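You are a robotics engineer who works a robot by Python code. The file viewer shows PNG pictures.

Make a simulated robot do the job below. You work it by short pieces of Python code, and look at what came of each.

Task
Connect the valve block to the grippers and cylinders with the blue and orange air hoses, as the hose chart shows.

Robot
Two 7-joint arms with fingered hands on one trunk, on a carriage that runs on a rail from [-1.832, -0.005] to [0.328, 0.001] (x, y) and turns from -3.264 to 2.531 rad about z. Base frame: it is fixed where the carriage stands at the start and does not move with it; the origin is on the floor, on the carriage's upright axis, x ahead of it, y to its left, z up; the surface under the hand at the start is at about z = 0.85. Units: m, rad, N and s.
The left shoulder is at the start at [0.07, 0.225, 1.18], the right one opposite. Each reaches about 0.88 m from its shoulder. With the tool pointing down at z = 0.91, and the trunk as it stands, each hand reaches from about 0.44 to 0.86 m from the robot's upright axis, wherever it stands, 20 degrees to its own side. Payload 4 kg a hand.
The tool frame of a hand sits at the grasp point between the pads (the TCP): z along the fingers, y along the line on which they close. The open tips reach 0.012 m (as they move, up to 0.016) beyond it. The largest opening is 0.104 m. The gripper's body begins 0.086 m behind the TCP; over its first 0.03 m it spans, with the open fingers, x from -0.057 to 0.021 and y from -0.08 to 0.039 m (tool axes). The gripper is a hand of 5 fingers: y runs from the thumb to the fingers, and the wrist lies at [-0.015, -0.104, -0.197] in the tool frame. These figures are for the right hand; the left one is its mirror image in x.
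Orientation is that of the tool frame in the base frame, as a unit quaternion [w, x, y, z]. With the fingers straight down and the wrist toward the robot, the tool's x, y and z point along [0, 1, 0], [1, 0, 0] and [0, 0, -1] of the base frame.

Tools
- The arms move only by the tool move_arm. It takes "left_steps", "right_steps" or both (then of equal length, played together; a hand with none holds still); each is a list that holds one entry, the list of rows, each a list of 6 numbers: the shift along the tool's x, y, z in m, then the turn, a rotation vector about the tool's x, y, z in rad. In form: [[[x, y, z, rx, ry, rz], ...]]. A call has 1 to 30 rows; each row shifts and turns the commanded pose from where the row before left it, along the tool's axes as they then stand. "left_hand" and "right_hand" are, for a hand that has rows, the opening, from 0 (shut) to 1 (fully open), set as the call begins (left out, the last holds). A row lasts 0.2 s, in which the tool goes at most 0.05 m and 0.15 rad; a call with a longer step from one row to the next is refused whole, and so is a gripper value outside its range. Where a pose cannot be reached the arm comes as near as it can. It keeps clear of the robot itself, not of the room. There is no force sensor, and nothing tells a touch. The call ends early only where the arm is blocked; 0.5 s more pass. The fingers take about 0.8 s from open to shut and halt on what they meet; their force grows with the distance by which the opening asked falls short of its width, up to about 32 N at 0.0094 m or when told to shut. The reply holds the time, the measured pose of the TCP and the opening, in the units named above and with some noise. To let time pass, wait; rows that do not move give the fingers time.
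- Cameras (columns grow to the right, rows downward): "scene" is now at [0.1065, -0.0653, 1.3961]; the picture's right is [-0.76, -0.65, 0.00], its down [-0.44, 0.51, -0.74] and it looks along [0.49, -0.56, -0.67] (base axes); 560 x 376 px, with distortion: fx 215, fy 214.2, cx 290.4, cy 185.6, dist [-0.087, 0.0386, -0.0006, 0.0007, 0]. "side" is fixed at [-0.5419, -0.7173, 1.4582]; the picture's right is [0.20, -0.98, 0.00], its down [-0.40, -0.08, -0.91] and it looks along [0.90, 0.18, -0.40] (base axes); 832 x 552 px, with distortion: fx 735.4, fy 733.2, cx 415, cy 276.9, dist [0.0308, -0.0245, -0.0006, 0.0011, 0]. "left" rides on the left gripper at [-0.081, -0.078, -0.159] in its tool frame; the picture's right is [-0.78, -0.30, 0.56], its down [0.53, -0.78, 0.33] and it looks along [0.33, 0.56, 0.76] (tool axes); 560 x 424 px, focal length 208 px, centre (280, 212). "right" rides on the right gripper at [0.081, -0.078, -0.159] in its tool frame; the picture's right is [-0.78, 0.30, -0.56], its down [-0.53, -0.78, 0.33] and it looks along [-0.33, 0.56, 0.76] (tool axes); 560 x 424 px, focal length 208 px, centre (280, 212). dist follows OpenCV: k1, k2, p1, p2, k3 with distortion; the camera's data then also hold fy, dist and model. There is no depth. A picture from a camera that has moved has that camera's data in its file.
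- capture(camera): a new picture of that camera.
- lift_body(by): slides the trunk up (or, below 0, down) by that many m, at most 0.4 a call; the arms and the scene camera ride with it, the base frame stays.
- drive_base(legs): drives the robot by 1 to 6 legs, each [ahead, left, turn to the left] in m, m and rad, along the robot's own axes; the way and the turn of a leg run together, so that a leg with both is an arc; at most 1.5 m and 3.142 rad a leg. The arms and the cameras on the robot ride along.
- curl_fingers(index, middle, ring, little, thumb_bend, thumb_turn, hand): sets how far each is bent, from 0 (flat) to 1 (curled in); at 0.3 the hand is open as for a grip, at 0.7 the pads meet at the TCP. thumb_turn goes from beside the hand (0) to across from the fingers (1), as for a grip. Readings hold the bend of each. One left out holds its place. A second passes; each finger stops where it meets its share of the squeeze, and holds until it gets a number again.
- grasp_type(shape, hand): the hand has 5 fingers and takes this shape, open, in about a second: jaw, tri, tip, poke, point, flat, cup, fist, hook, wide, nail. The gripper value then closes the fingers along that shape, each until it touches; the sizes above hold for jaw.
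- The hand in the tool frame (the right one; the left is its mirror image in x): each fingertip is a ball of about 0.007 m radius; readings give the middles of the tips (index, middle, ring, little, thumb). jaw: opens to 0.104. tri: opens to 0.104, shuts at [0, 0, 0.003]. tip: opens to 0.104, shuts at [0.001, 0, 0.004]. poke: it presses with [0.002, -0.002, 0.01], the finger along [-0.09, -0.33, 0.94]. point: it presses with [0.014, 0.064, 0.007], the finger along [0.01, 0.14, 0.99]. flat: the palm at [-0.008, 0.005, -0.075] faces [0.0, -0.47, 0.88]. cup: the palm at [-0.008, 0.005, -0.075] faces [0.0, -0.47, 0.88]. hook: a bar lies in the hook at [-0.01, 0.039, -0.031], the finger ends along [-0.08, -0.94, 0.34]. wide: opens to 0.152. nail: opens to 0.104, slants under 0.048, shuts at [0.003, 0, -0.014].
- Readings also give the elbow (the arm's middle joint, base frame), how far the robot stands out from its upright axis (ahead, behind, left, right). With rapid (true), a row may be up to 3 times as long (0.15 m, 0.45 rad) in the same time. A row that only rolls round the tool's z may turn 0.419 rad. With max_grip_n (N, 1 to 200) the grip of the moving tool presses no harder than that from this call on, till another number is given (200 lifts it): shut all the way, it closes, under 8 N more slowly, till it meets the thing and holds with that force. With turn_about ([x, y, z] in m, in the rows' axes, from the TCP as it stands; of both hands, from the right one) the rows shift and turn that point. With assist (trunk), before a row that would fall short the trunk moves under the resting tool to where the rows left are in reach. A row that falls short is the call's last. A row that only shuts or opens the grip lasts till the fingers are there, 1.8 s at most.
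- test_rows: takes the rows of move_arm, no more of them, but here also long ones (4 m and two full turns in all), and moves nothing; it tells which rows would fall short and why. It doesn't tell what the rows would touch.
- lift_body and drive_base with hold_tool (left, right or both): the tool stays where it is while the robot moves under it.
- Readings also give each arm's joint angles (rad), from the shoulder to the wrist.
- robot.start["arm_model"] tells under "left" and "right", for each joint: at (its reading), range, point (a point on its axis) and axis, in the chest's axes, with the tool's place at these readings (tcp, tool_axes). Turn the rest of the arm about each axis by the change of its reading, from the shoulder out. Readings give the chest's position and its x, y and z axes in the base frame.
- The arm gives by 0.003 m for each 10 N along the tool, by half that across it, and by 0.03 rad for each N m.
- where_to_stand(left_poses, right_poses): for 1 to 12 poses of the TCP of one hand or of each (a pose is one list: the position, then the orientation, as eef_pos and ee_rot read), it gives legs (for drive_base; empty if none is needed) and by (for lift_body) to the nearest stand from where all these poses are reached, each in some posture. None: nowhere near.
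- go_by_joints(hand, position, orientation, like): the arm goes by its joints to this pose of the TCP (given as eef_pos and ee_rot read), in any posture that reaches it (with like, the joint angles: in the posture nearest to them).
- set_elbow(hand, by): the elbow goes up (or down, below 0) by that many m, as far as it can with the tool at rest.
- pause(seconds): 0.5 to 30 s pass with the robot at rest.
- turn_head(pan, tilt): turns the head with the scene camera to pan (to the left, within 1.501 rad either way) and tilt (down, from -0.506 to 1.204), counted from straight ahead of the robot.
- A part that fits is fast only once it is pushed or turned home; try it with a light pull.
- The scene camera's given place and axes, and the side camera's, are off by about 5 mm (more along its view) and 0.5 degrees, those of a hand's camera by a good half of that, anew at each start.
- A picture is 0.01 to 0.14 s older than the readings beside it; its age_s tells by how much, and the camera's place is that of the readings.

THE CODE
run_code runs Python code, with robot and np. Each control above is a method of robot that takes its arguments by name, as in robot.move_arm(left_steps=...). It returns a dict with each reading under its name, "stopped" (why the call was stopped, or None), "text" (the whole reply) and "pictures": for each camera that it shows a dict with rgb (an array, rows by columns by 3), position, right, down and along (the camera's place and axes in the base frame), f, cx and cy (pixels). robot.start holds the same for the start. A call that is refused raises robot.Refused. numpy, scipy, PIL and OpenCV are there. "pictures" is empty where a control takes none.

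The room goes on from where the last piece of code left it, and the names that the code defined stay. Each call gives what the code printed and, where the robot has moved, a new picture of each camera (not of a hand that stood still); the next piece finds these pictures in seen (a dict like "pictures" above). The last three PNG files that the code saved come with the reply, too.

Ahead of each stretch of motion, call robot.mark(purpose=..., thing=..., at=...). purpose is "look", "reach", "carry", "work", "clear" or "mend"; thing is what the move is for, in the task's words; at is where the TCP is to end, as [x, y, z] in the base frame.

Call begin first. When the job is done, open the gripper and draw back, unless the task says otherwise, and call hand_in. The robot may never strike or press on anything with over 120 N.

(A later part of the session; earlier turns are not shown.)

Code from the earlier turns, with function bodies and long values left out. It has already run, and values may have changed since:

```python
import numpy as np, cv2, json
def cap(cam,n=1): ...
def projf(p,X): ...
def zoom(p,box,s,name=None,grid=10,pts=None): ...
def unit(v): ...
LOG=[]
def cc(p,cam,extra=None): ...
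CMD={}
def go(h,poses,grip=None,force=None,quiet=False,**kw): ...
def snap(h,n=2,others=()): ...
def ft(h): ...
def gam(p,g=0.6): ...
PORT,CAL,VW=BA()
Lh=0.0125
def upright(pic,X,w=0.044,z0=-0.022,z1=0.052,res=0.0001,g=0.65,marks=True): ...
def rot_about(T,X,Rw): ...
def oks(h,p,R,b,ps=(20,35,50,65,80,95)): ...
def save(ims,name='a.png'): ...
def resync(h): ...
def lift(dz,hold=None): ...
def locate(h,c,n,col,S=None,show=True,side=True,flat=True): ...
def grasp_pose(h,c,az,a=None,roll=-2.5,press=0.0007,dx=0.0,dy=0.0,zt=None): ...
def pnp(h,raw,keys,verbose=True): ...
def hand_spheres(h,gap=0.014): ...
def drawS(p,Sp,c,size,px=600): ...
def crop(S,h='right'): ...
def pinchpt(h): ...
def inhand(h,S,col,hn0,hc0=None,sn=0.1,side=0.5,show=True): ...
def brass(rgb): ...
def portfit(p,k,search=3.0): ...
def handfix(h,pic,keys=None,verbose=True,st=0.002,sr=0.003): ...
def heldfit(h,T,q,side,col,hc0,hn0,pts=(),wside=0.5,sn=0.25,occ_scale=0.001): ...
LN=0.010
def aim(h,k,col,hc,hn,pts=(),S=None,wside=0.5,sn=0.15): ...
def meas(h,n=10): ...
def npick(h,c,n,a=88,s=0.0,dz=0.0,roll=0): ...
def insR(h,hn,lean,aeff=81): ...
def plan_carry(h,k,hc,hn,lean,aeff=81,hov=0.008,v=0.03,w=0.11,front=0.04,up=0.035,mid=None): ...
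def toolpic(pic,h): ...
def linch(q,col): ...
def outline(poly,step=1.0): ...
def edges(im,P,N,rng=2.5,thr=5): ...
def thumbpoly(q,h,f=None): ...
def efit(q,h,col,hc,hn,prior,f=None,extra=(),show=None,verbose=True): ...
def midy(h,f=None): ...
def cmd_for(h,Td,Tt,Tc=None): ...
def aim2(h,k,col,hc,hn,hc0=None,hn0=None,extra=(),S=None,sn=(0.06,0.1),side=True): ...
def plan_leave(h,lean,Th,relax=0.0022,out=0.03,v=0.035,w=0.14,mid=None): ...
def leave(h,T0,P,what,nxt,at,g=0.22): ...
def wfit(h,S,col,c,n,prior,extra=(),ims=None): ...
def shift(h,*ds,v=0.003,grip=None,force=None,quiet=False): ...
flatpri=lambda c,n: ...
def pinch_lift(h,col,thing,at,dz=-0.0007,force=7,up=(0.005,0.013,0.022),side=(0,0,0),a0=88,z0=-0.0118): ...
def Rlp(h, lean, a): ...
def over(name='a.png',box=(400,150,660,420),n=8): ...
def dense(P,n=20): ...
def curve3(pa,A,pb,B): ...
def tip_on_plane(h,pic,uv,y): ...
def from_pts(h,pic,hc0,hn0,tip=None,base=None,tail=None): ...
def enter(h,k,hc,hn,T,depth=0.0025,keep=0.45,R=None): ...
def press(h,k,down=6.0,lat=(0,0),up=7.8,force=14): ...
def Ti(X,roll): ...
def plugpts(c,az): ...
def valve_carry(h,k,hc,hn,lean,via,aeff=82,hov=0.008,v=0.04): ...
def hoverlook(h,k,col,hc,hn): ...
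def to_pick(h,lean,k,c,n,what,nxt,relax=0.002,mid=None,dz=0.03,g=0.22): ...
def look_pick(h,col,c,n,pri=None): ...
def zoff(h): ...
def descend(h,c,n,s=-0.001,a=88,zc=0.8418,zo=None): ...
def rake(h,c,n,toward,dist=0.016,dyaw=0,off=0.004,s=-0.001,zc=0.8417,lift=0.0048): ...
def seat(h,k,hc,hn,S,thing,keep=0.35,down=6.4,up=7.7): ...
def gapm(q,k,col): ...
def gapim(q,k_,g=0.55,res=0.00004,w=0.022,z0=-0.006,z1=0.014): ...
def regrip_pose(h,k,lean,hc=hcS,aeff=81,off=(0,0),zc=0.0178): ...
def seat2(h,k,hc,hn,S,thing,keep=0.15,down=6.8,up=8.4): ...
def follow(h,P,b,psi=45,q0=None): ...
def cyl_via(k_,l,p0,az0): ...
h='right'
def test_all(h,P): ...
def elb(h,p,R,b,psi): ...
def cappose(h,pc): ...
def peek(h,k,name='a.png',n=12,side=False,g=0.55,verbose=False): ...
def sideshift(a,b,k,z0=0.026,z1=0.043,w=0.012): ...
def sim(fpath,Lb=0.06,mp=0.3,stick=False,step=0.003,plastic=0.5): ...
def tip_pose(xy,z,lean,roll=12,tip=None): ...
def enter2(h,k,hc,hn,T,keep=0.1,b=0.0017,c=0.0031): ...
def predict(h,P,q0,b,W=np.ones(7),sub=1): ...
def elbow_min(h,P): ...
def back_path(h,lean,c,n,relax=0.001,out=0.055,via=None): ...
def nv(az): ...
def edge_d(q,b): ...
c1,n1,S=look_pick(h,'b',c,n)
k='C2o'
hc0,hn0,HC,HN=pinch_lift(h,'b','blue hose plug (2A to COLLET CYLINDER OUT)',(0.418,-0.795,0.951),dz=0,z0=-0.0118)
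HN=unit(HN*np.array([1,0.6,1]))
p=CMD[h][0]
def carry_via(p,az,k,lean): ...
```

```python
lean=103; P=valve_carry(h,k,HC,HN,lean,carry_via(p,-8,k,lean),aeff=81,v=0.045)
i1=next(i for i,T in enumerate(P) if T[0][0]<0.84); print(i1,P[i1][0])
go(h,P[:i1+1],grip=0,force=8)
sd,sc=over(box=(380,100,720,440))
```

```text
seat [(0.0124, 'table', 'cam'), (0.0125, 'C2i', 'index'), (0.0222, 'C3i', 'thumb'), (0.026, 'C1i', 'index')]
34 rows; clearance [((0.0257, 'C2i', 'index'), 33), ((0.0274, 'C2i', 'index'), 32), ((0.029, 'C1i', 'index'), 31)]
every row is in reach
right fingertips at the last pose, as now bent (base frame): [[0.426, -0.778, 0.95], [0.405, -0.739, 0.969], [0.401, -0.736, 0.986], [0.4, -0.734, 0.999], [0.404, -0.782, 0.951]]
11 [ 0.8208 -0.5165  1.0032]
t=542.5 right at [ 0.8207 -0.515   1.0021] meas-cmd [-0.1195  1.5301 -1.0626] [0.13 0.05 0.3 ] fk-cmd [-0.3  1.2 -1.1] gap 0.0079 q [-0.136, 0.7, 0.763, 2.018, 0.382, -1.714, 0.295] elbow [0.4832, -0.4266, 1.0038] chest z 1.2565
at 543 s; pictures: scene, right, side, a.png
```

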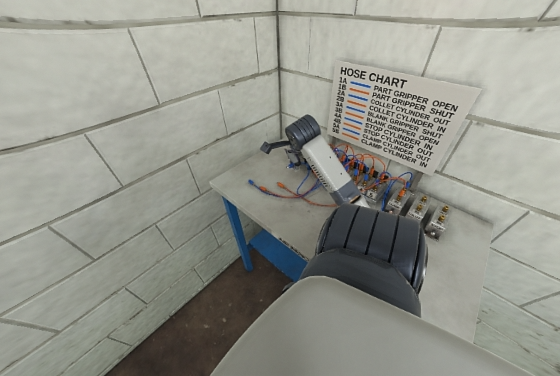

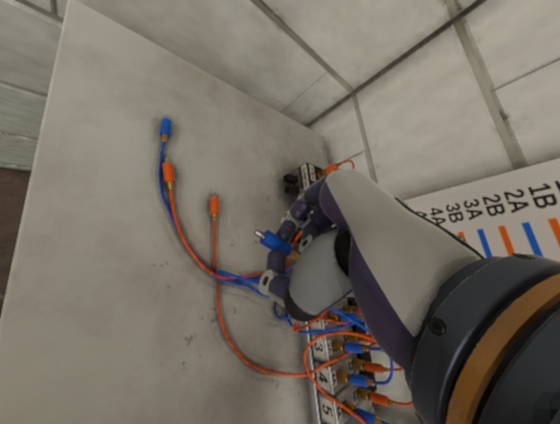

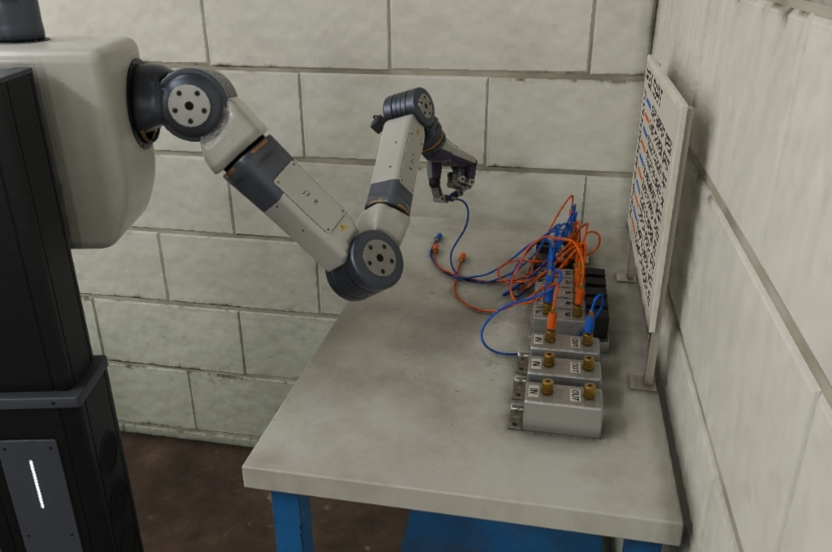

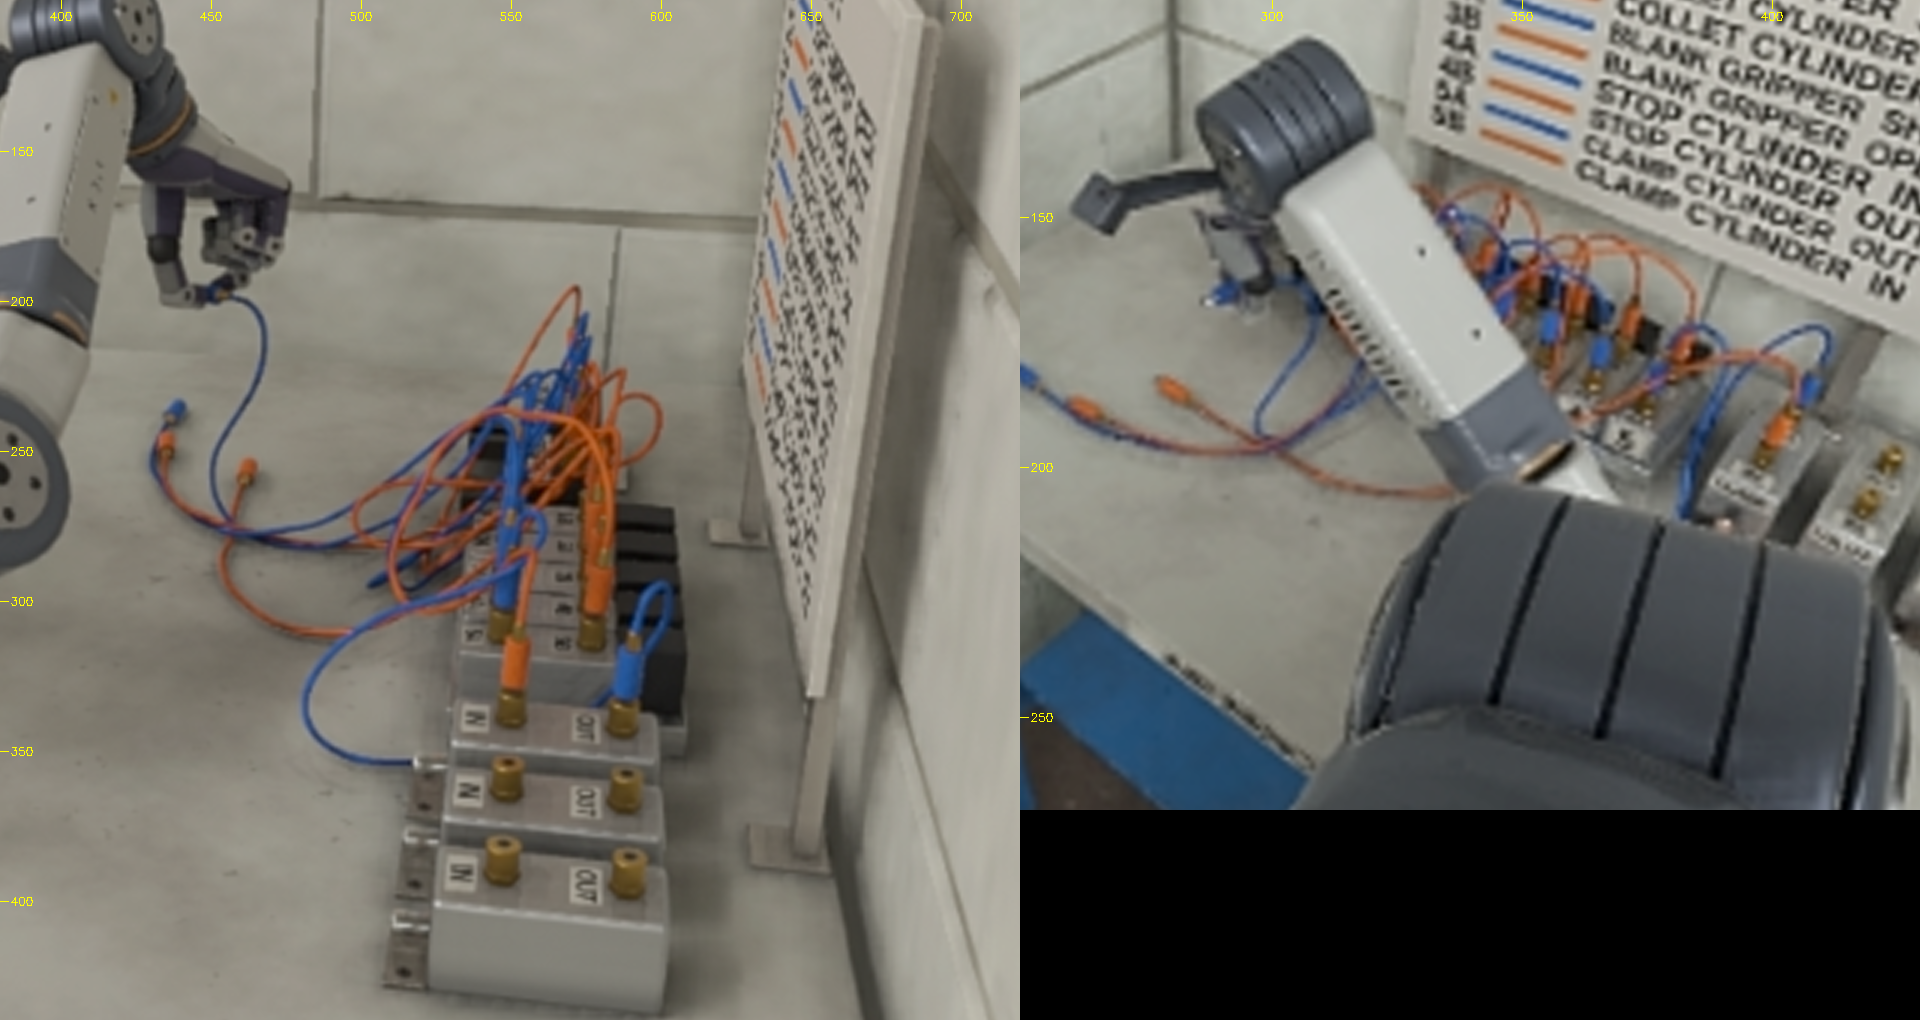

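```python
S=snap(h,24); sd=cc(cap('side',24),'side',VW['side']); sc=cc(cap('scene',24),'scene')
save([zoom(gam(S[h],.8),(180,225,320,345),8,grid=20),zoom(gam(sd,.8),(425,225,545,305),9,grid=20)],'a.png')
save([zoom(gam(sc,.8),(265,160,335,210),18,grid=20)],'b.png')
```

```text
at 543 s; pictures: b.png
```

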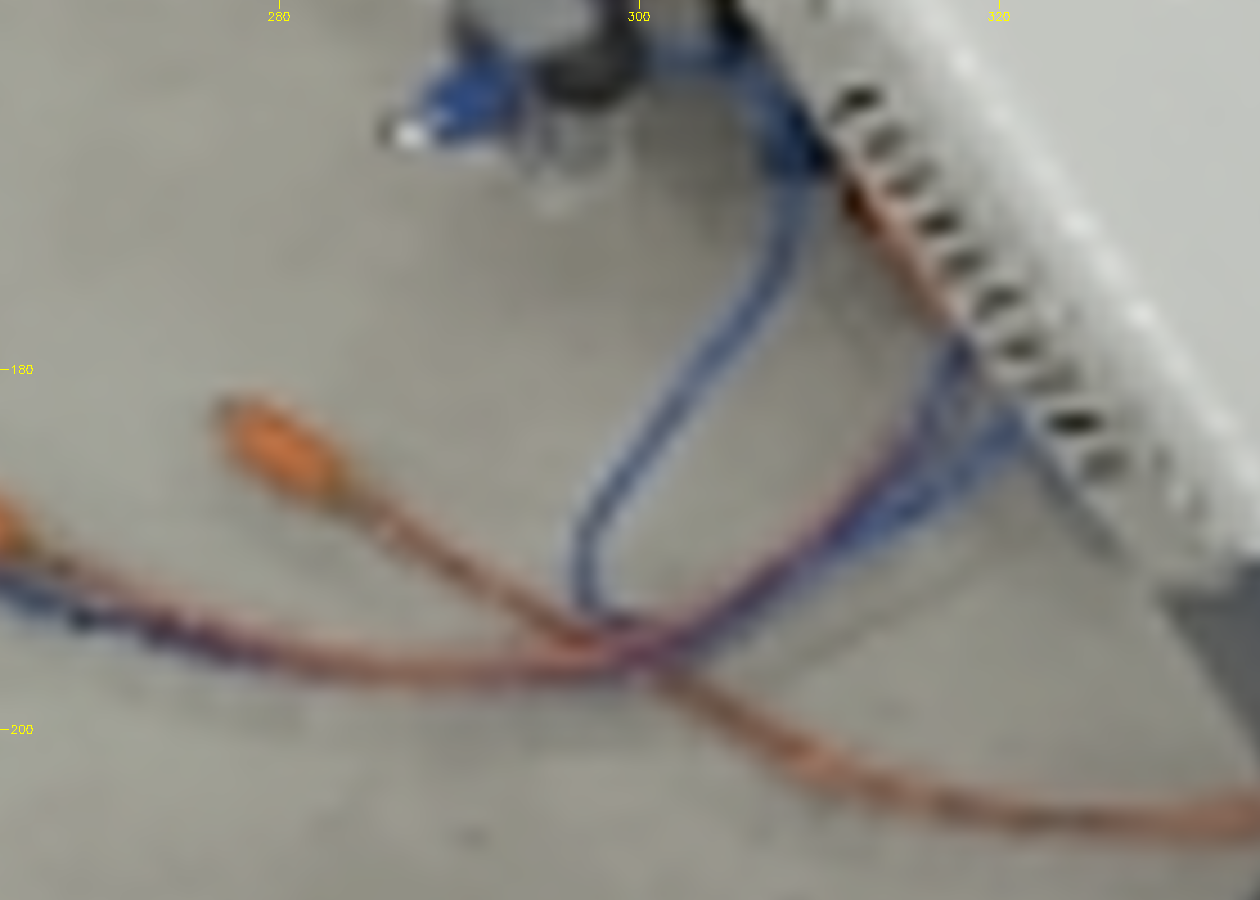

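View /workdir/runs/start0/a.png

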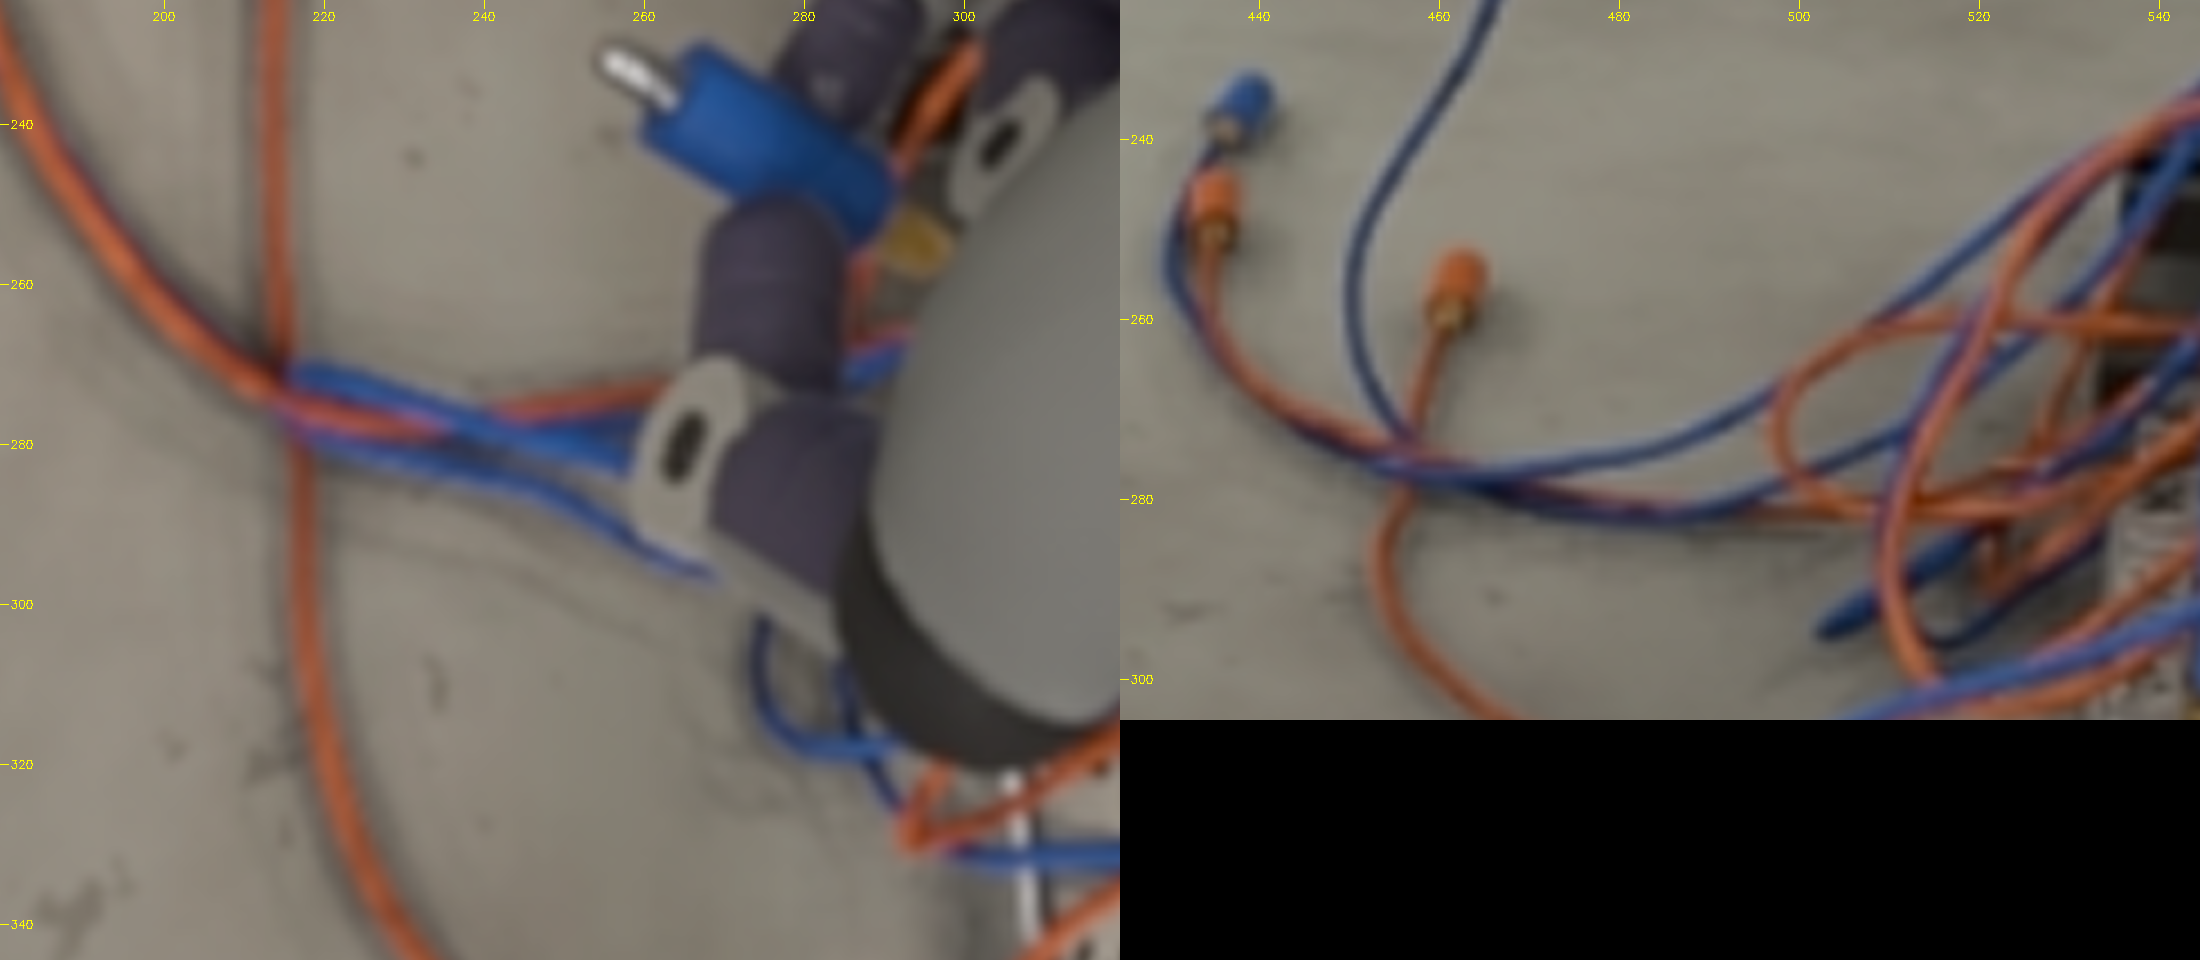

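```python
sdA,scA,SA=sd,sc,S
i2=next(i for i,T in enumerate(P) if T[0][0]<0.66); print(i2,P[i2][0])
go(h,P[i1+1:i2+1],grip=0,force=8)
S=snap(h,16); sd=cc(cap('side',16),'side',VW['side']); sc=cc(cap('scene',16),'scene')
save([zoom(gam(S[h],.8),(120,40,340,330),4,grid=20),zoom(gam(sd,.8),(420,190,600,330),7,grid=20)],'a.png')
```

```text
17 [ 0.6548 -0.5669  1.0314]
t=544.9 right at [ 0.655  -0.5675  1.0302] meas-cmd [ 0.2218 -0.5706 -1.1629] [0.05 0.1  0.25] fk-cmd [-0.4  0.4 -0.6] gap 0.0078 q [-0.557, 0.45, 1.431, 2.234, 0.927, -1.6, -0.578] elbow [0.3357, -0.3982, 1.0018] chest z 1.2565
at 545 s; pictures: scene, right, side
```

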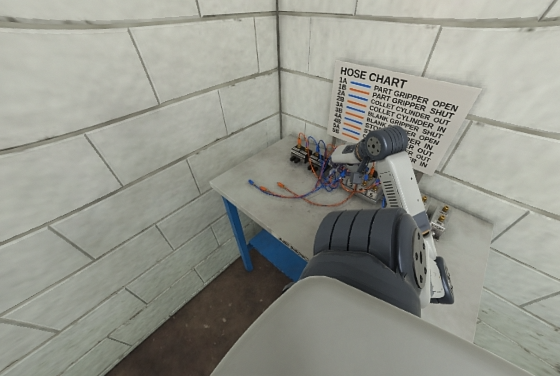

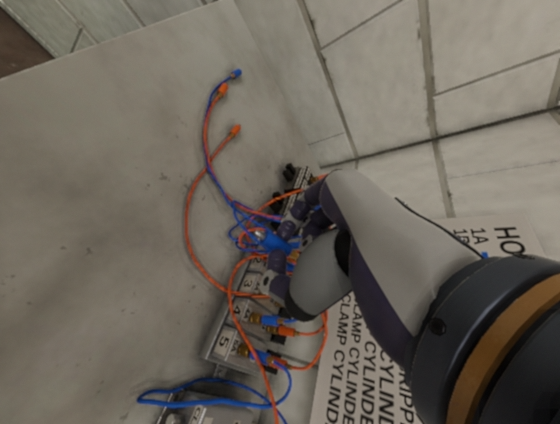

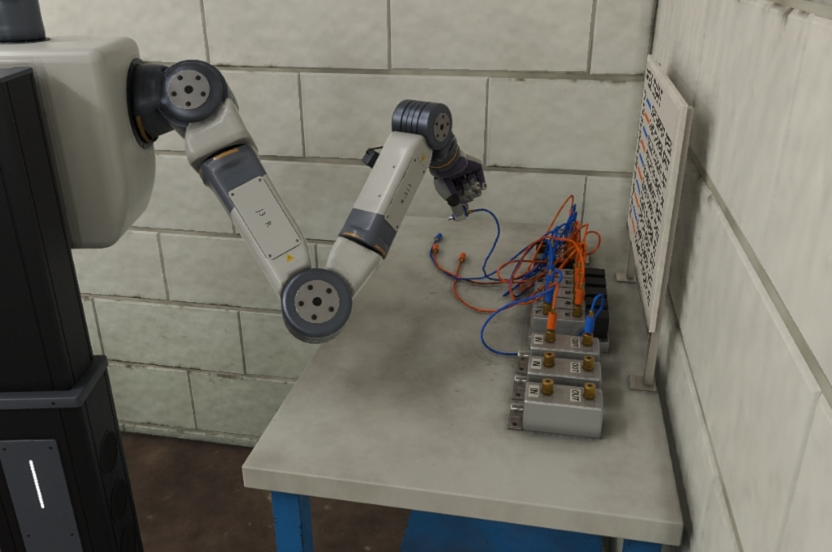

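View /workdir/runs/start0/a.png

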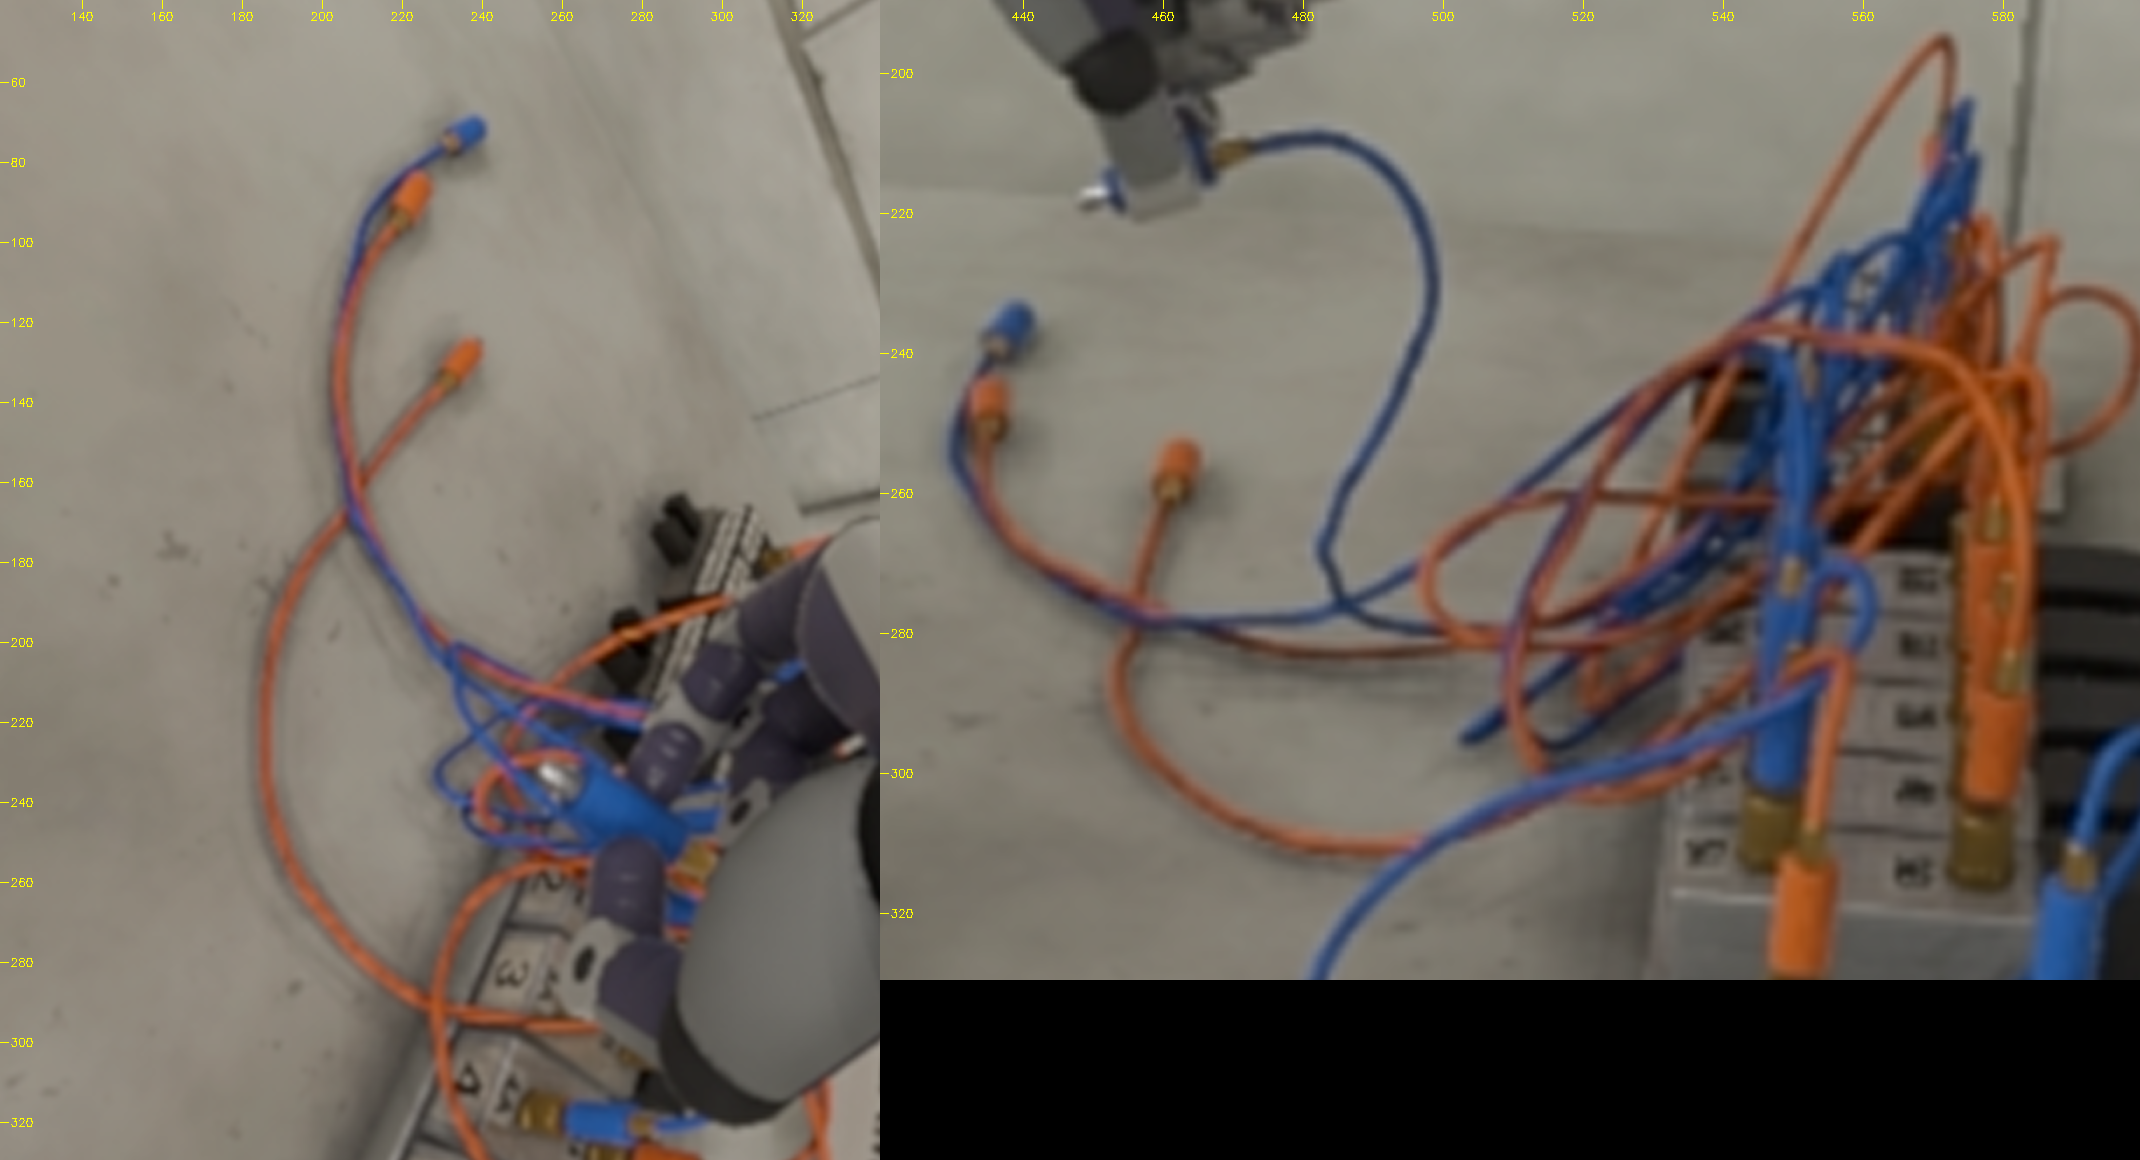

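```python
elbow_min(h,P[i2+1:]); print(test_all(h,P[i2+1:]))
save([zoom(gam(sc,.8),(270,135,380,215),14,grid=20)],'b.png')
```

```text
elbow [(np.float64(0.954), 11, [0.32, -0.3], 'none', 0, 'end psi', 18, 'q7', np.float64(-2.76)), (np.float64(0.963), 11, [0.3, -0.3], 'none', 0, 'end psi', 26, 'q7', np.float64(-2.77))]
every row is in reach
right fingertips at the last pose, as now bent (base frame): [[0.427, -0.778, 0.949], [0.405, -0.739, 0.968], [0.401, -0.735, 0.986], [0.401, -0.732, 0.999], [0.404, -0.782, 0.95]]
at 545 s; pictures: scene, side, b.png
```

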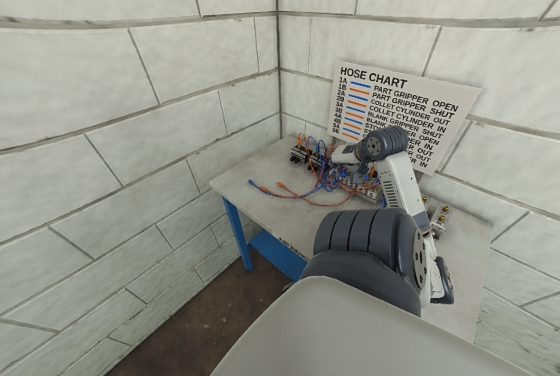

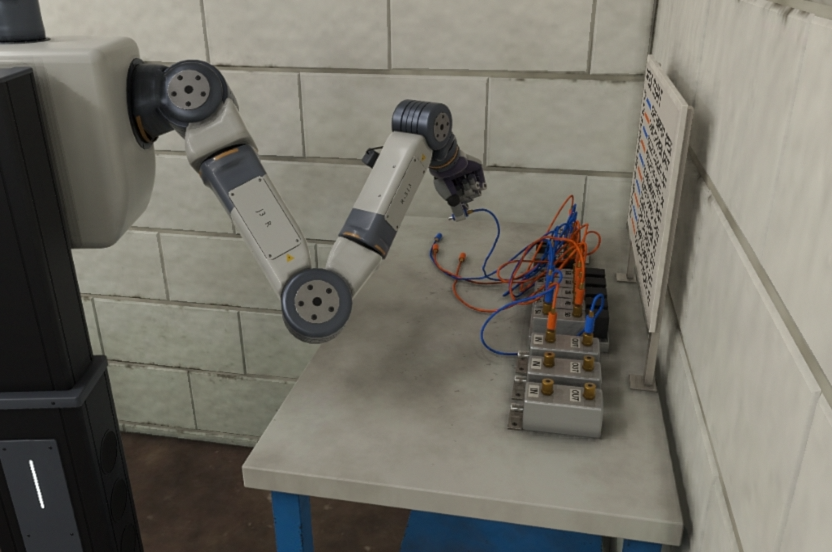

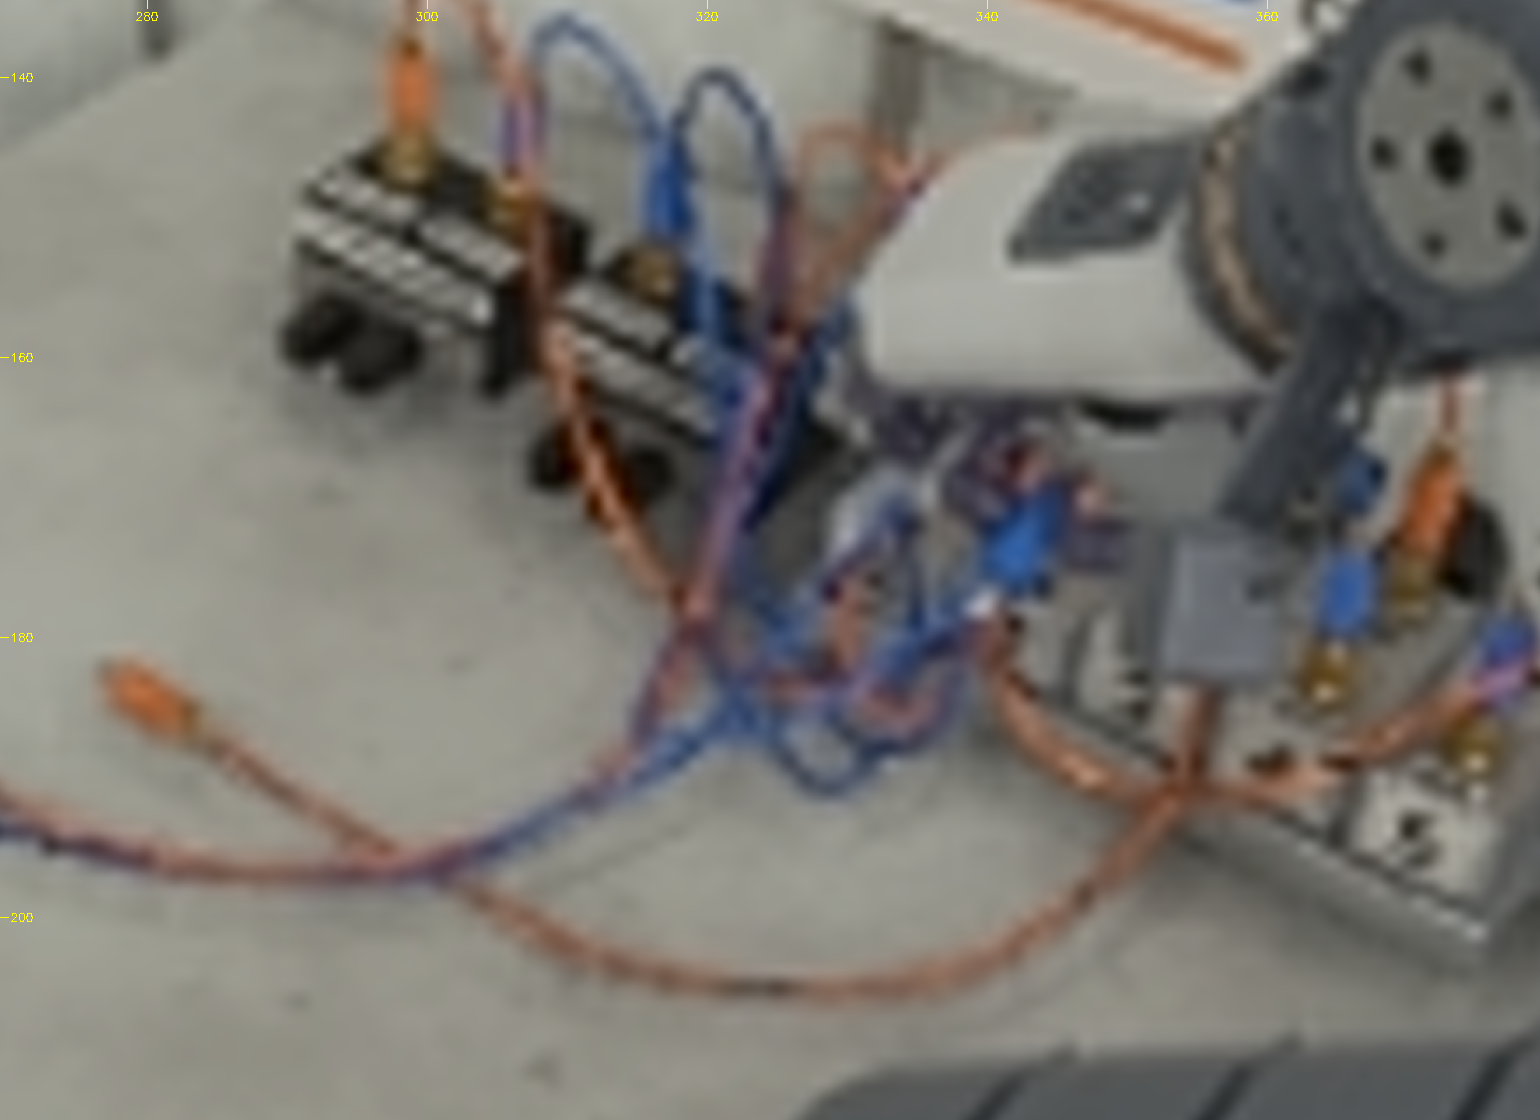

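```python
i3=next(i for i,T in enumerate(P) if T[0][1]<-0.69); print(i3,P[i3][0])
go(h,P[i2+1:i3+1],grip=0,force=8)
S=snap(h,12); sd=cc(cap('side',12),'side',VW['side']); sc=cc(cap('scene',16),'scene')
save([zoom(gam(S[h],.8),(170,20,390,330),4,grid=20),zoom(gam(sd,.8),(420,190,620,350),6,grid=20)],'c.png')
save([zoom(gam(sc,.8),(280,130,430,225),11,grid=20)],'b.png')
```

```text
25 [ 0.4328 -0.699   1.0334]
t=547.5 right at [ 0.4345 -0.6981  1.0311] meas-cmd [ 1.6607  0.8911 -2.2947] [ 0.21  0.2  -0.2 ] fk-cmd [ 0.2  1.6 -1.2] gap 0.0078 q [-0.585, 0.019, 1.962, 1.95, 1.429, -1.155, -2.009] elbow [0.2648, -0.2719, 0.9784] chest z 1.2559
at 548 s; pictures: scene, right, side, b.png
```

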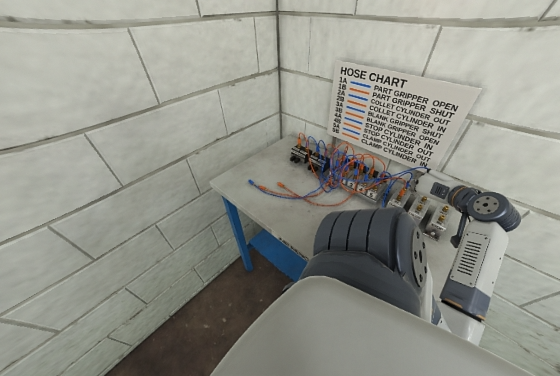

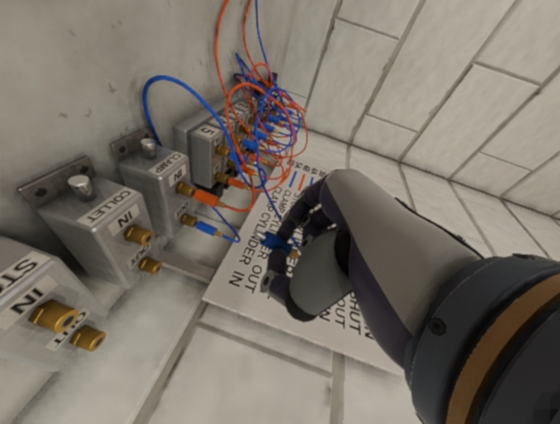

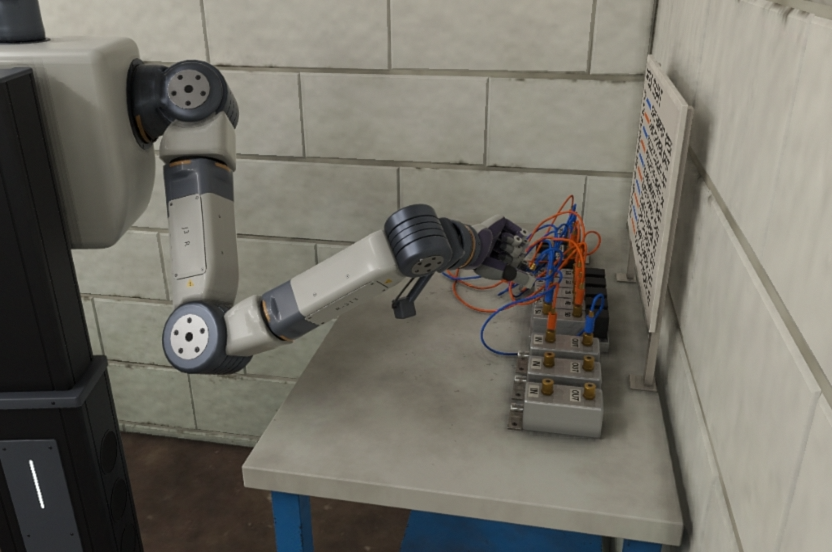

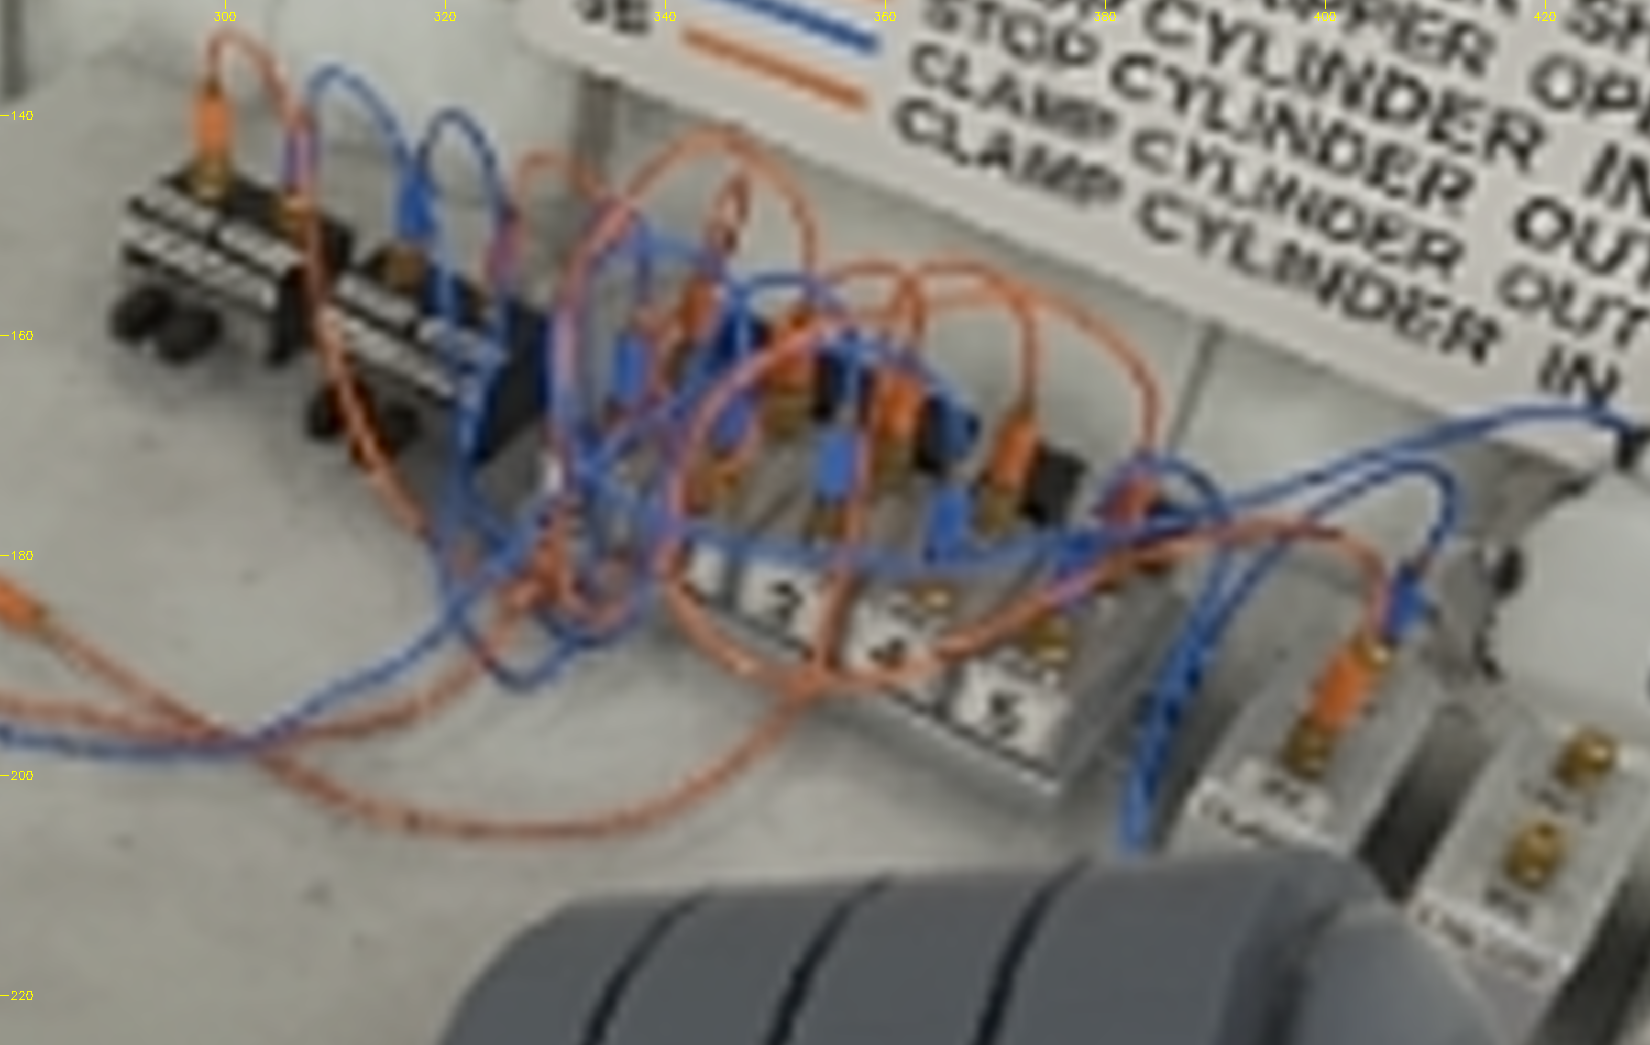

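View /workdir/runs/start0/c.png

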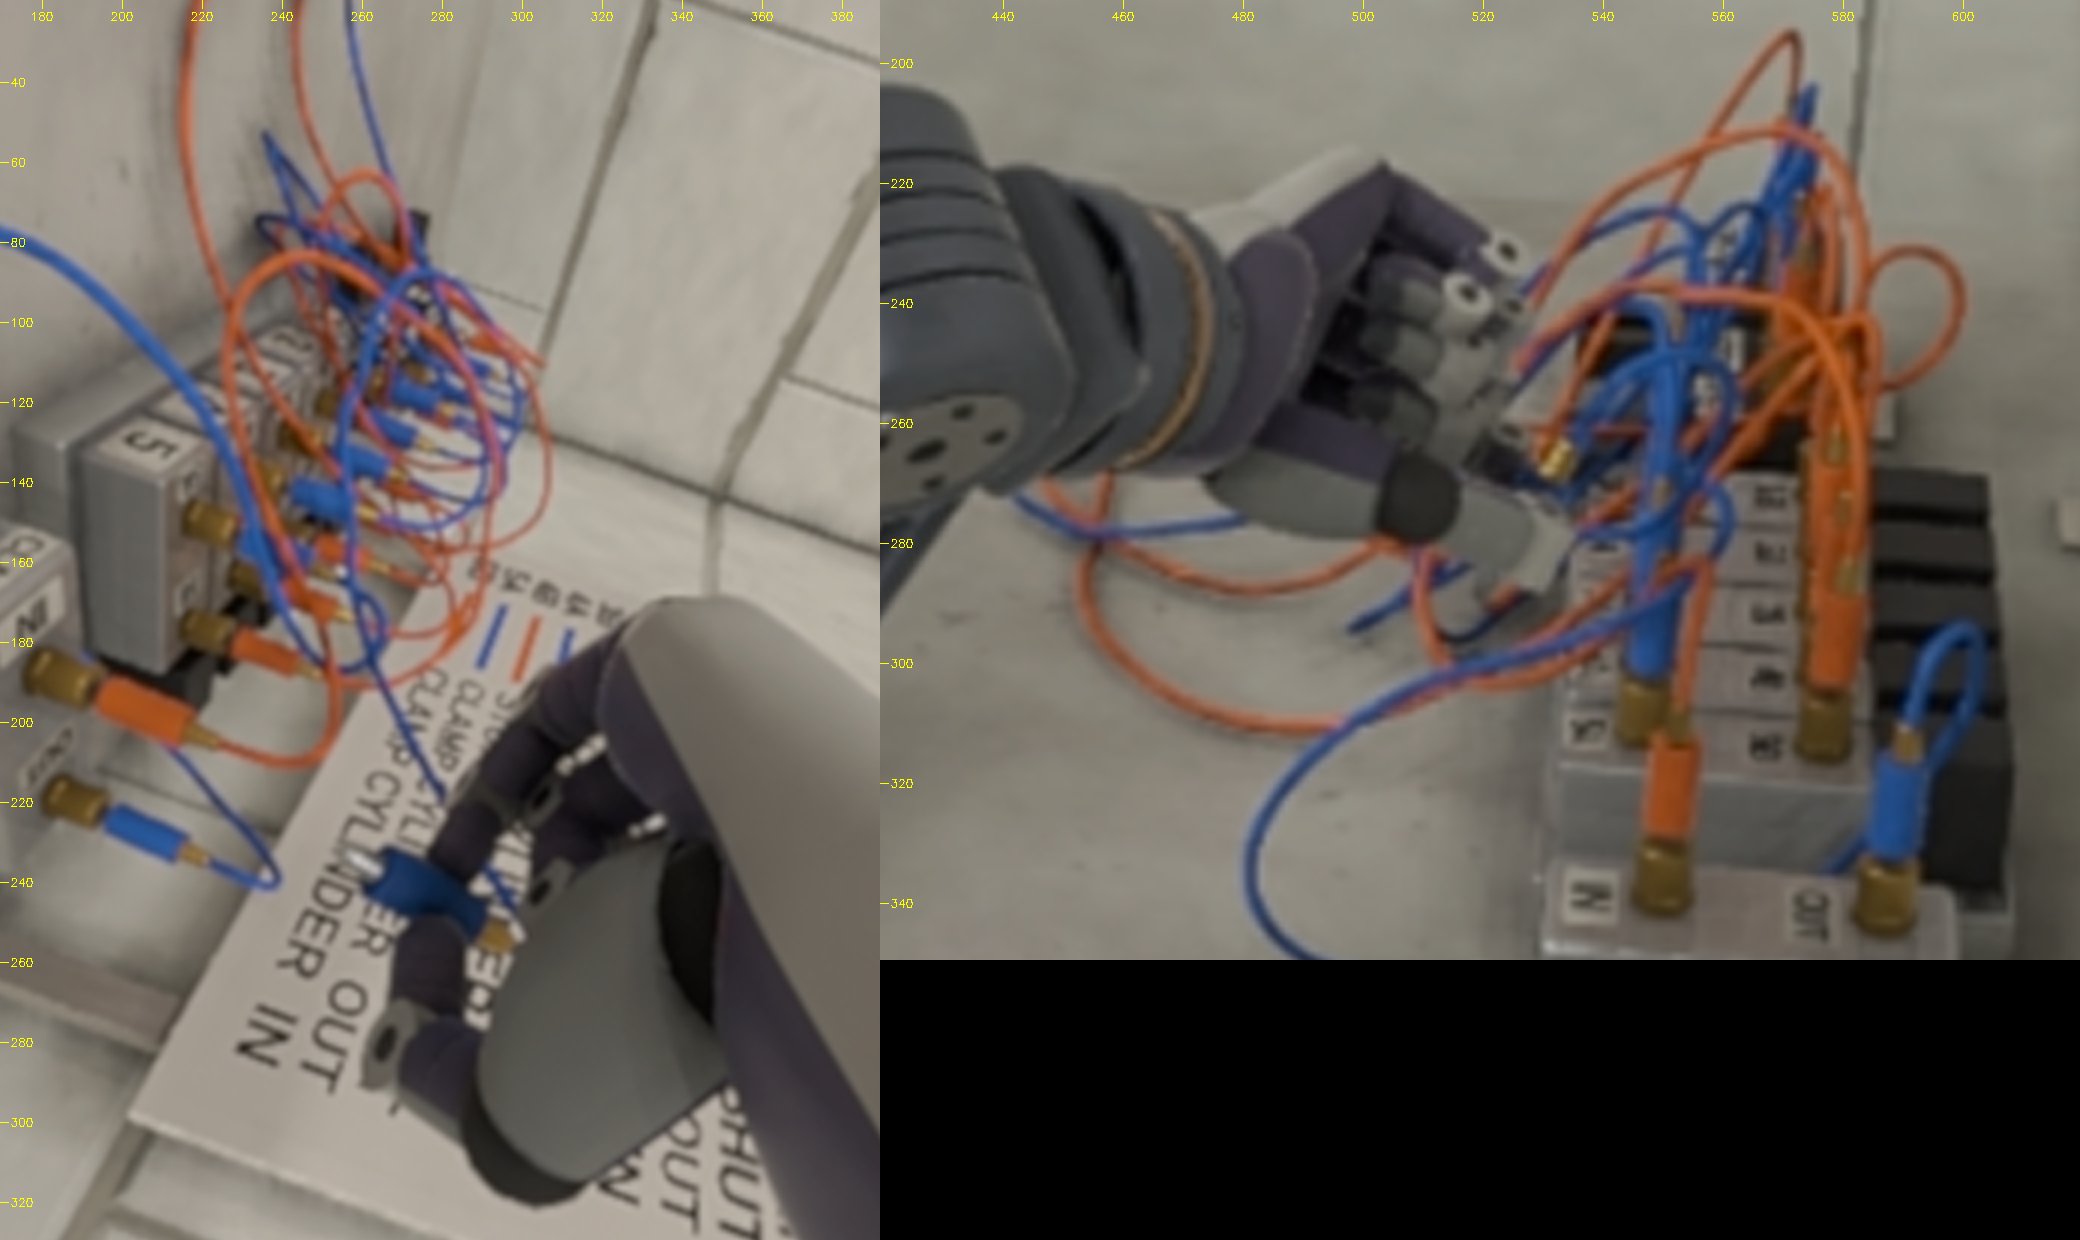

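```python
q=toolpic(S[h],h); ims=[]
f=efit(q,h,'b',HC,HN,lambda c,n:[(c[1]-HC[1])/0.0006,(n[1]-HN[1])/0.04,(c[2]-HC[2])/0.002,(n[2]-HN[2])/0.12],show=ims)
save([zoom(gam(q,.55),(245,213,317,275),10,grid=5,pts=projf(q,[HC+HN*(Lh+LN),HC+HN*Lh,HC-HN*(Lh+0.01)]))]+ims,'a.png'); ft(h)
```

```text
in hand mm [  5.7  -0.8 -11.2] n [ 0.99  -0.084 -0.112] a 96.5 tip [ 27.9  -2.7 -13.7] fat [-0.35  0.05] pts 47 4 rms 0.23
 tips idx [  4.1  10.4 -13.4] mid [ -8.2  -2.  -59.4] thumb [  2.5 -12.6 -14.9] bend [0.75, 1.0, 1.0, 1.0, 0.5, 1.0]
at 548 s; pictures: a.png
```

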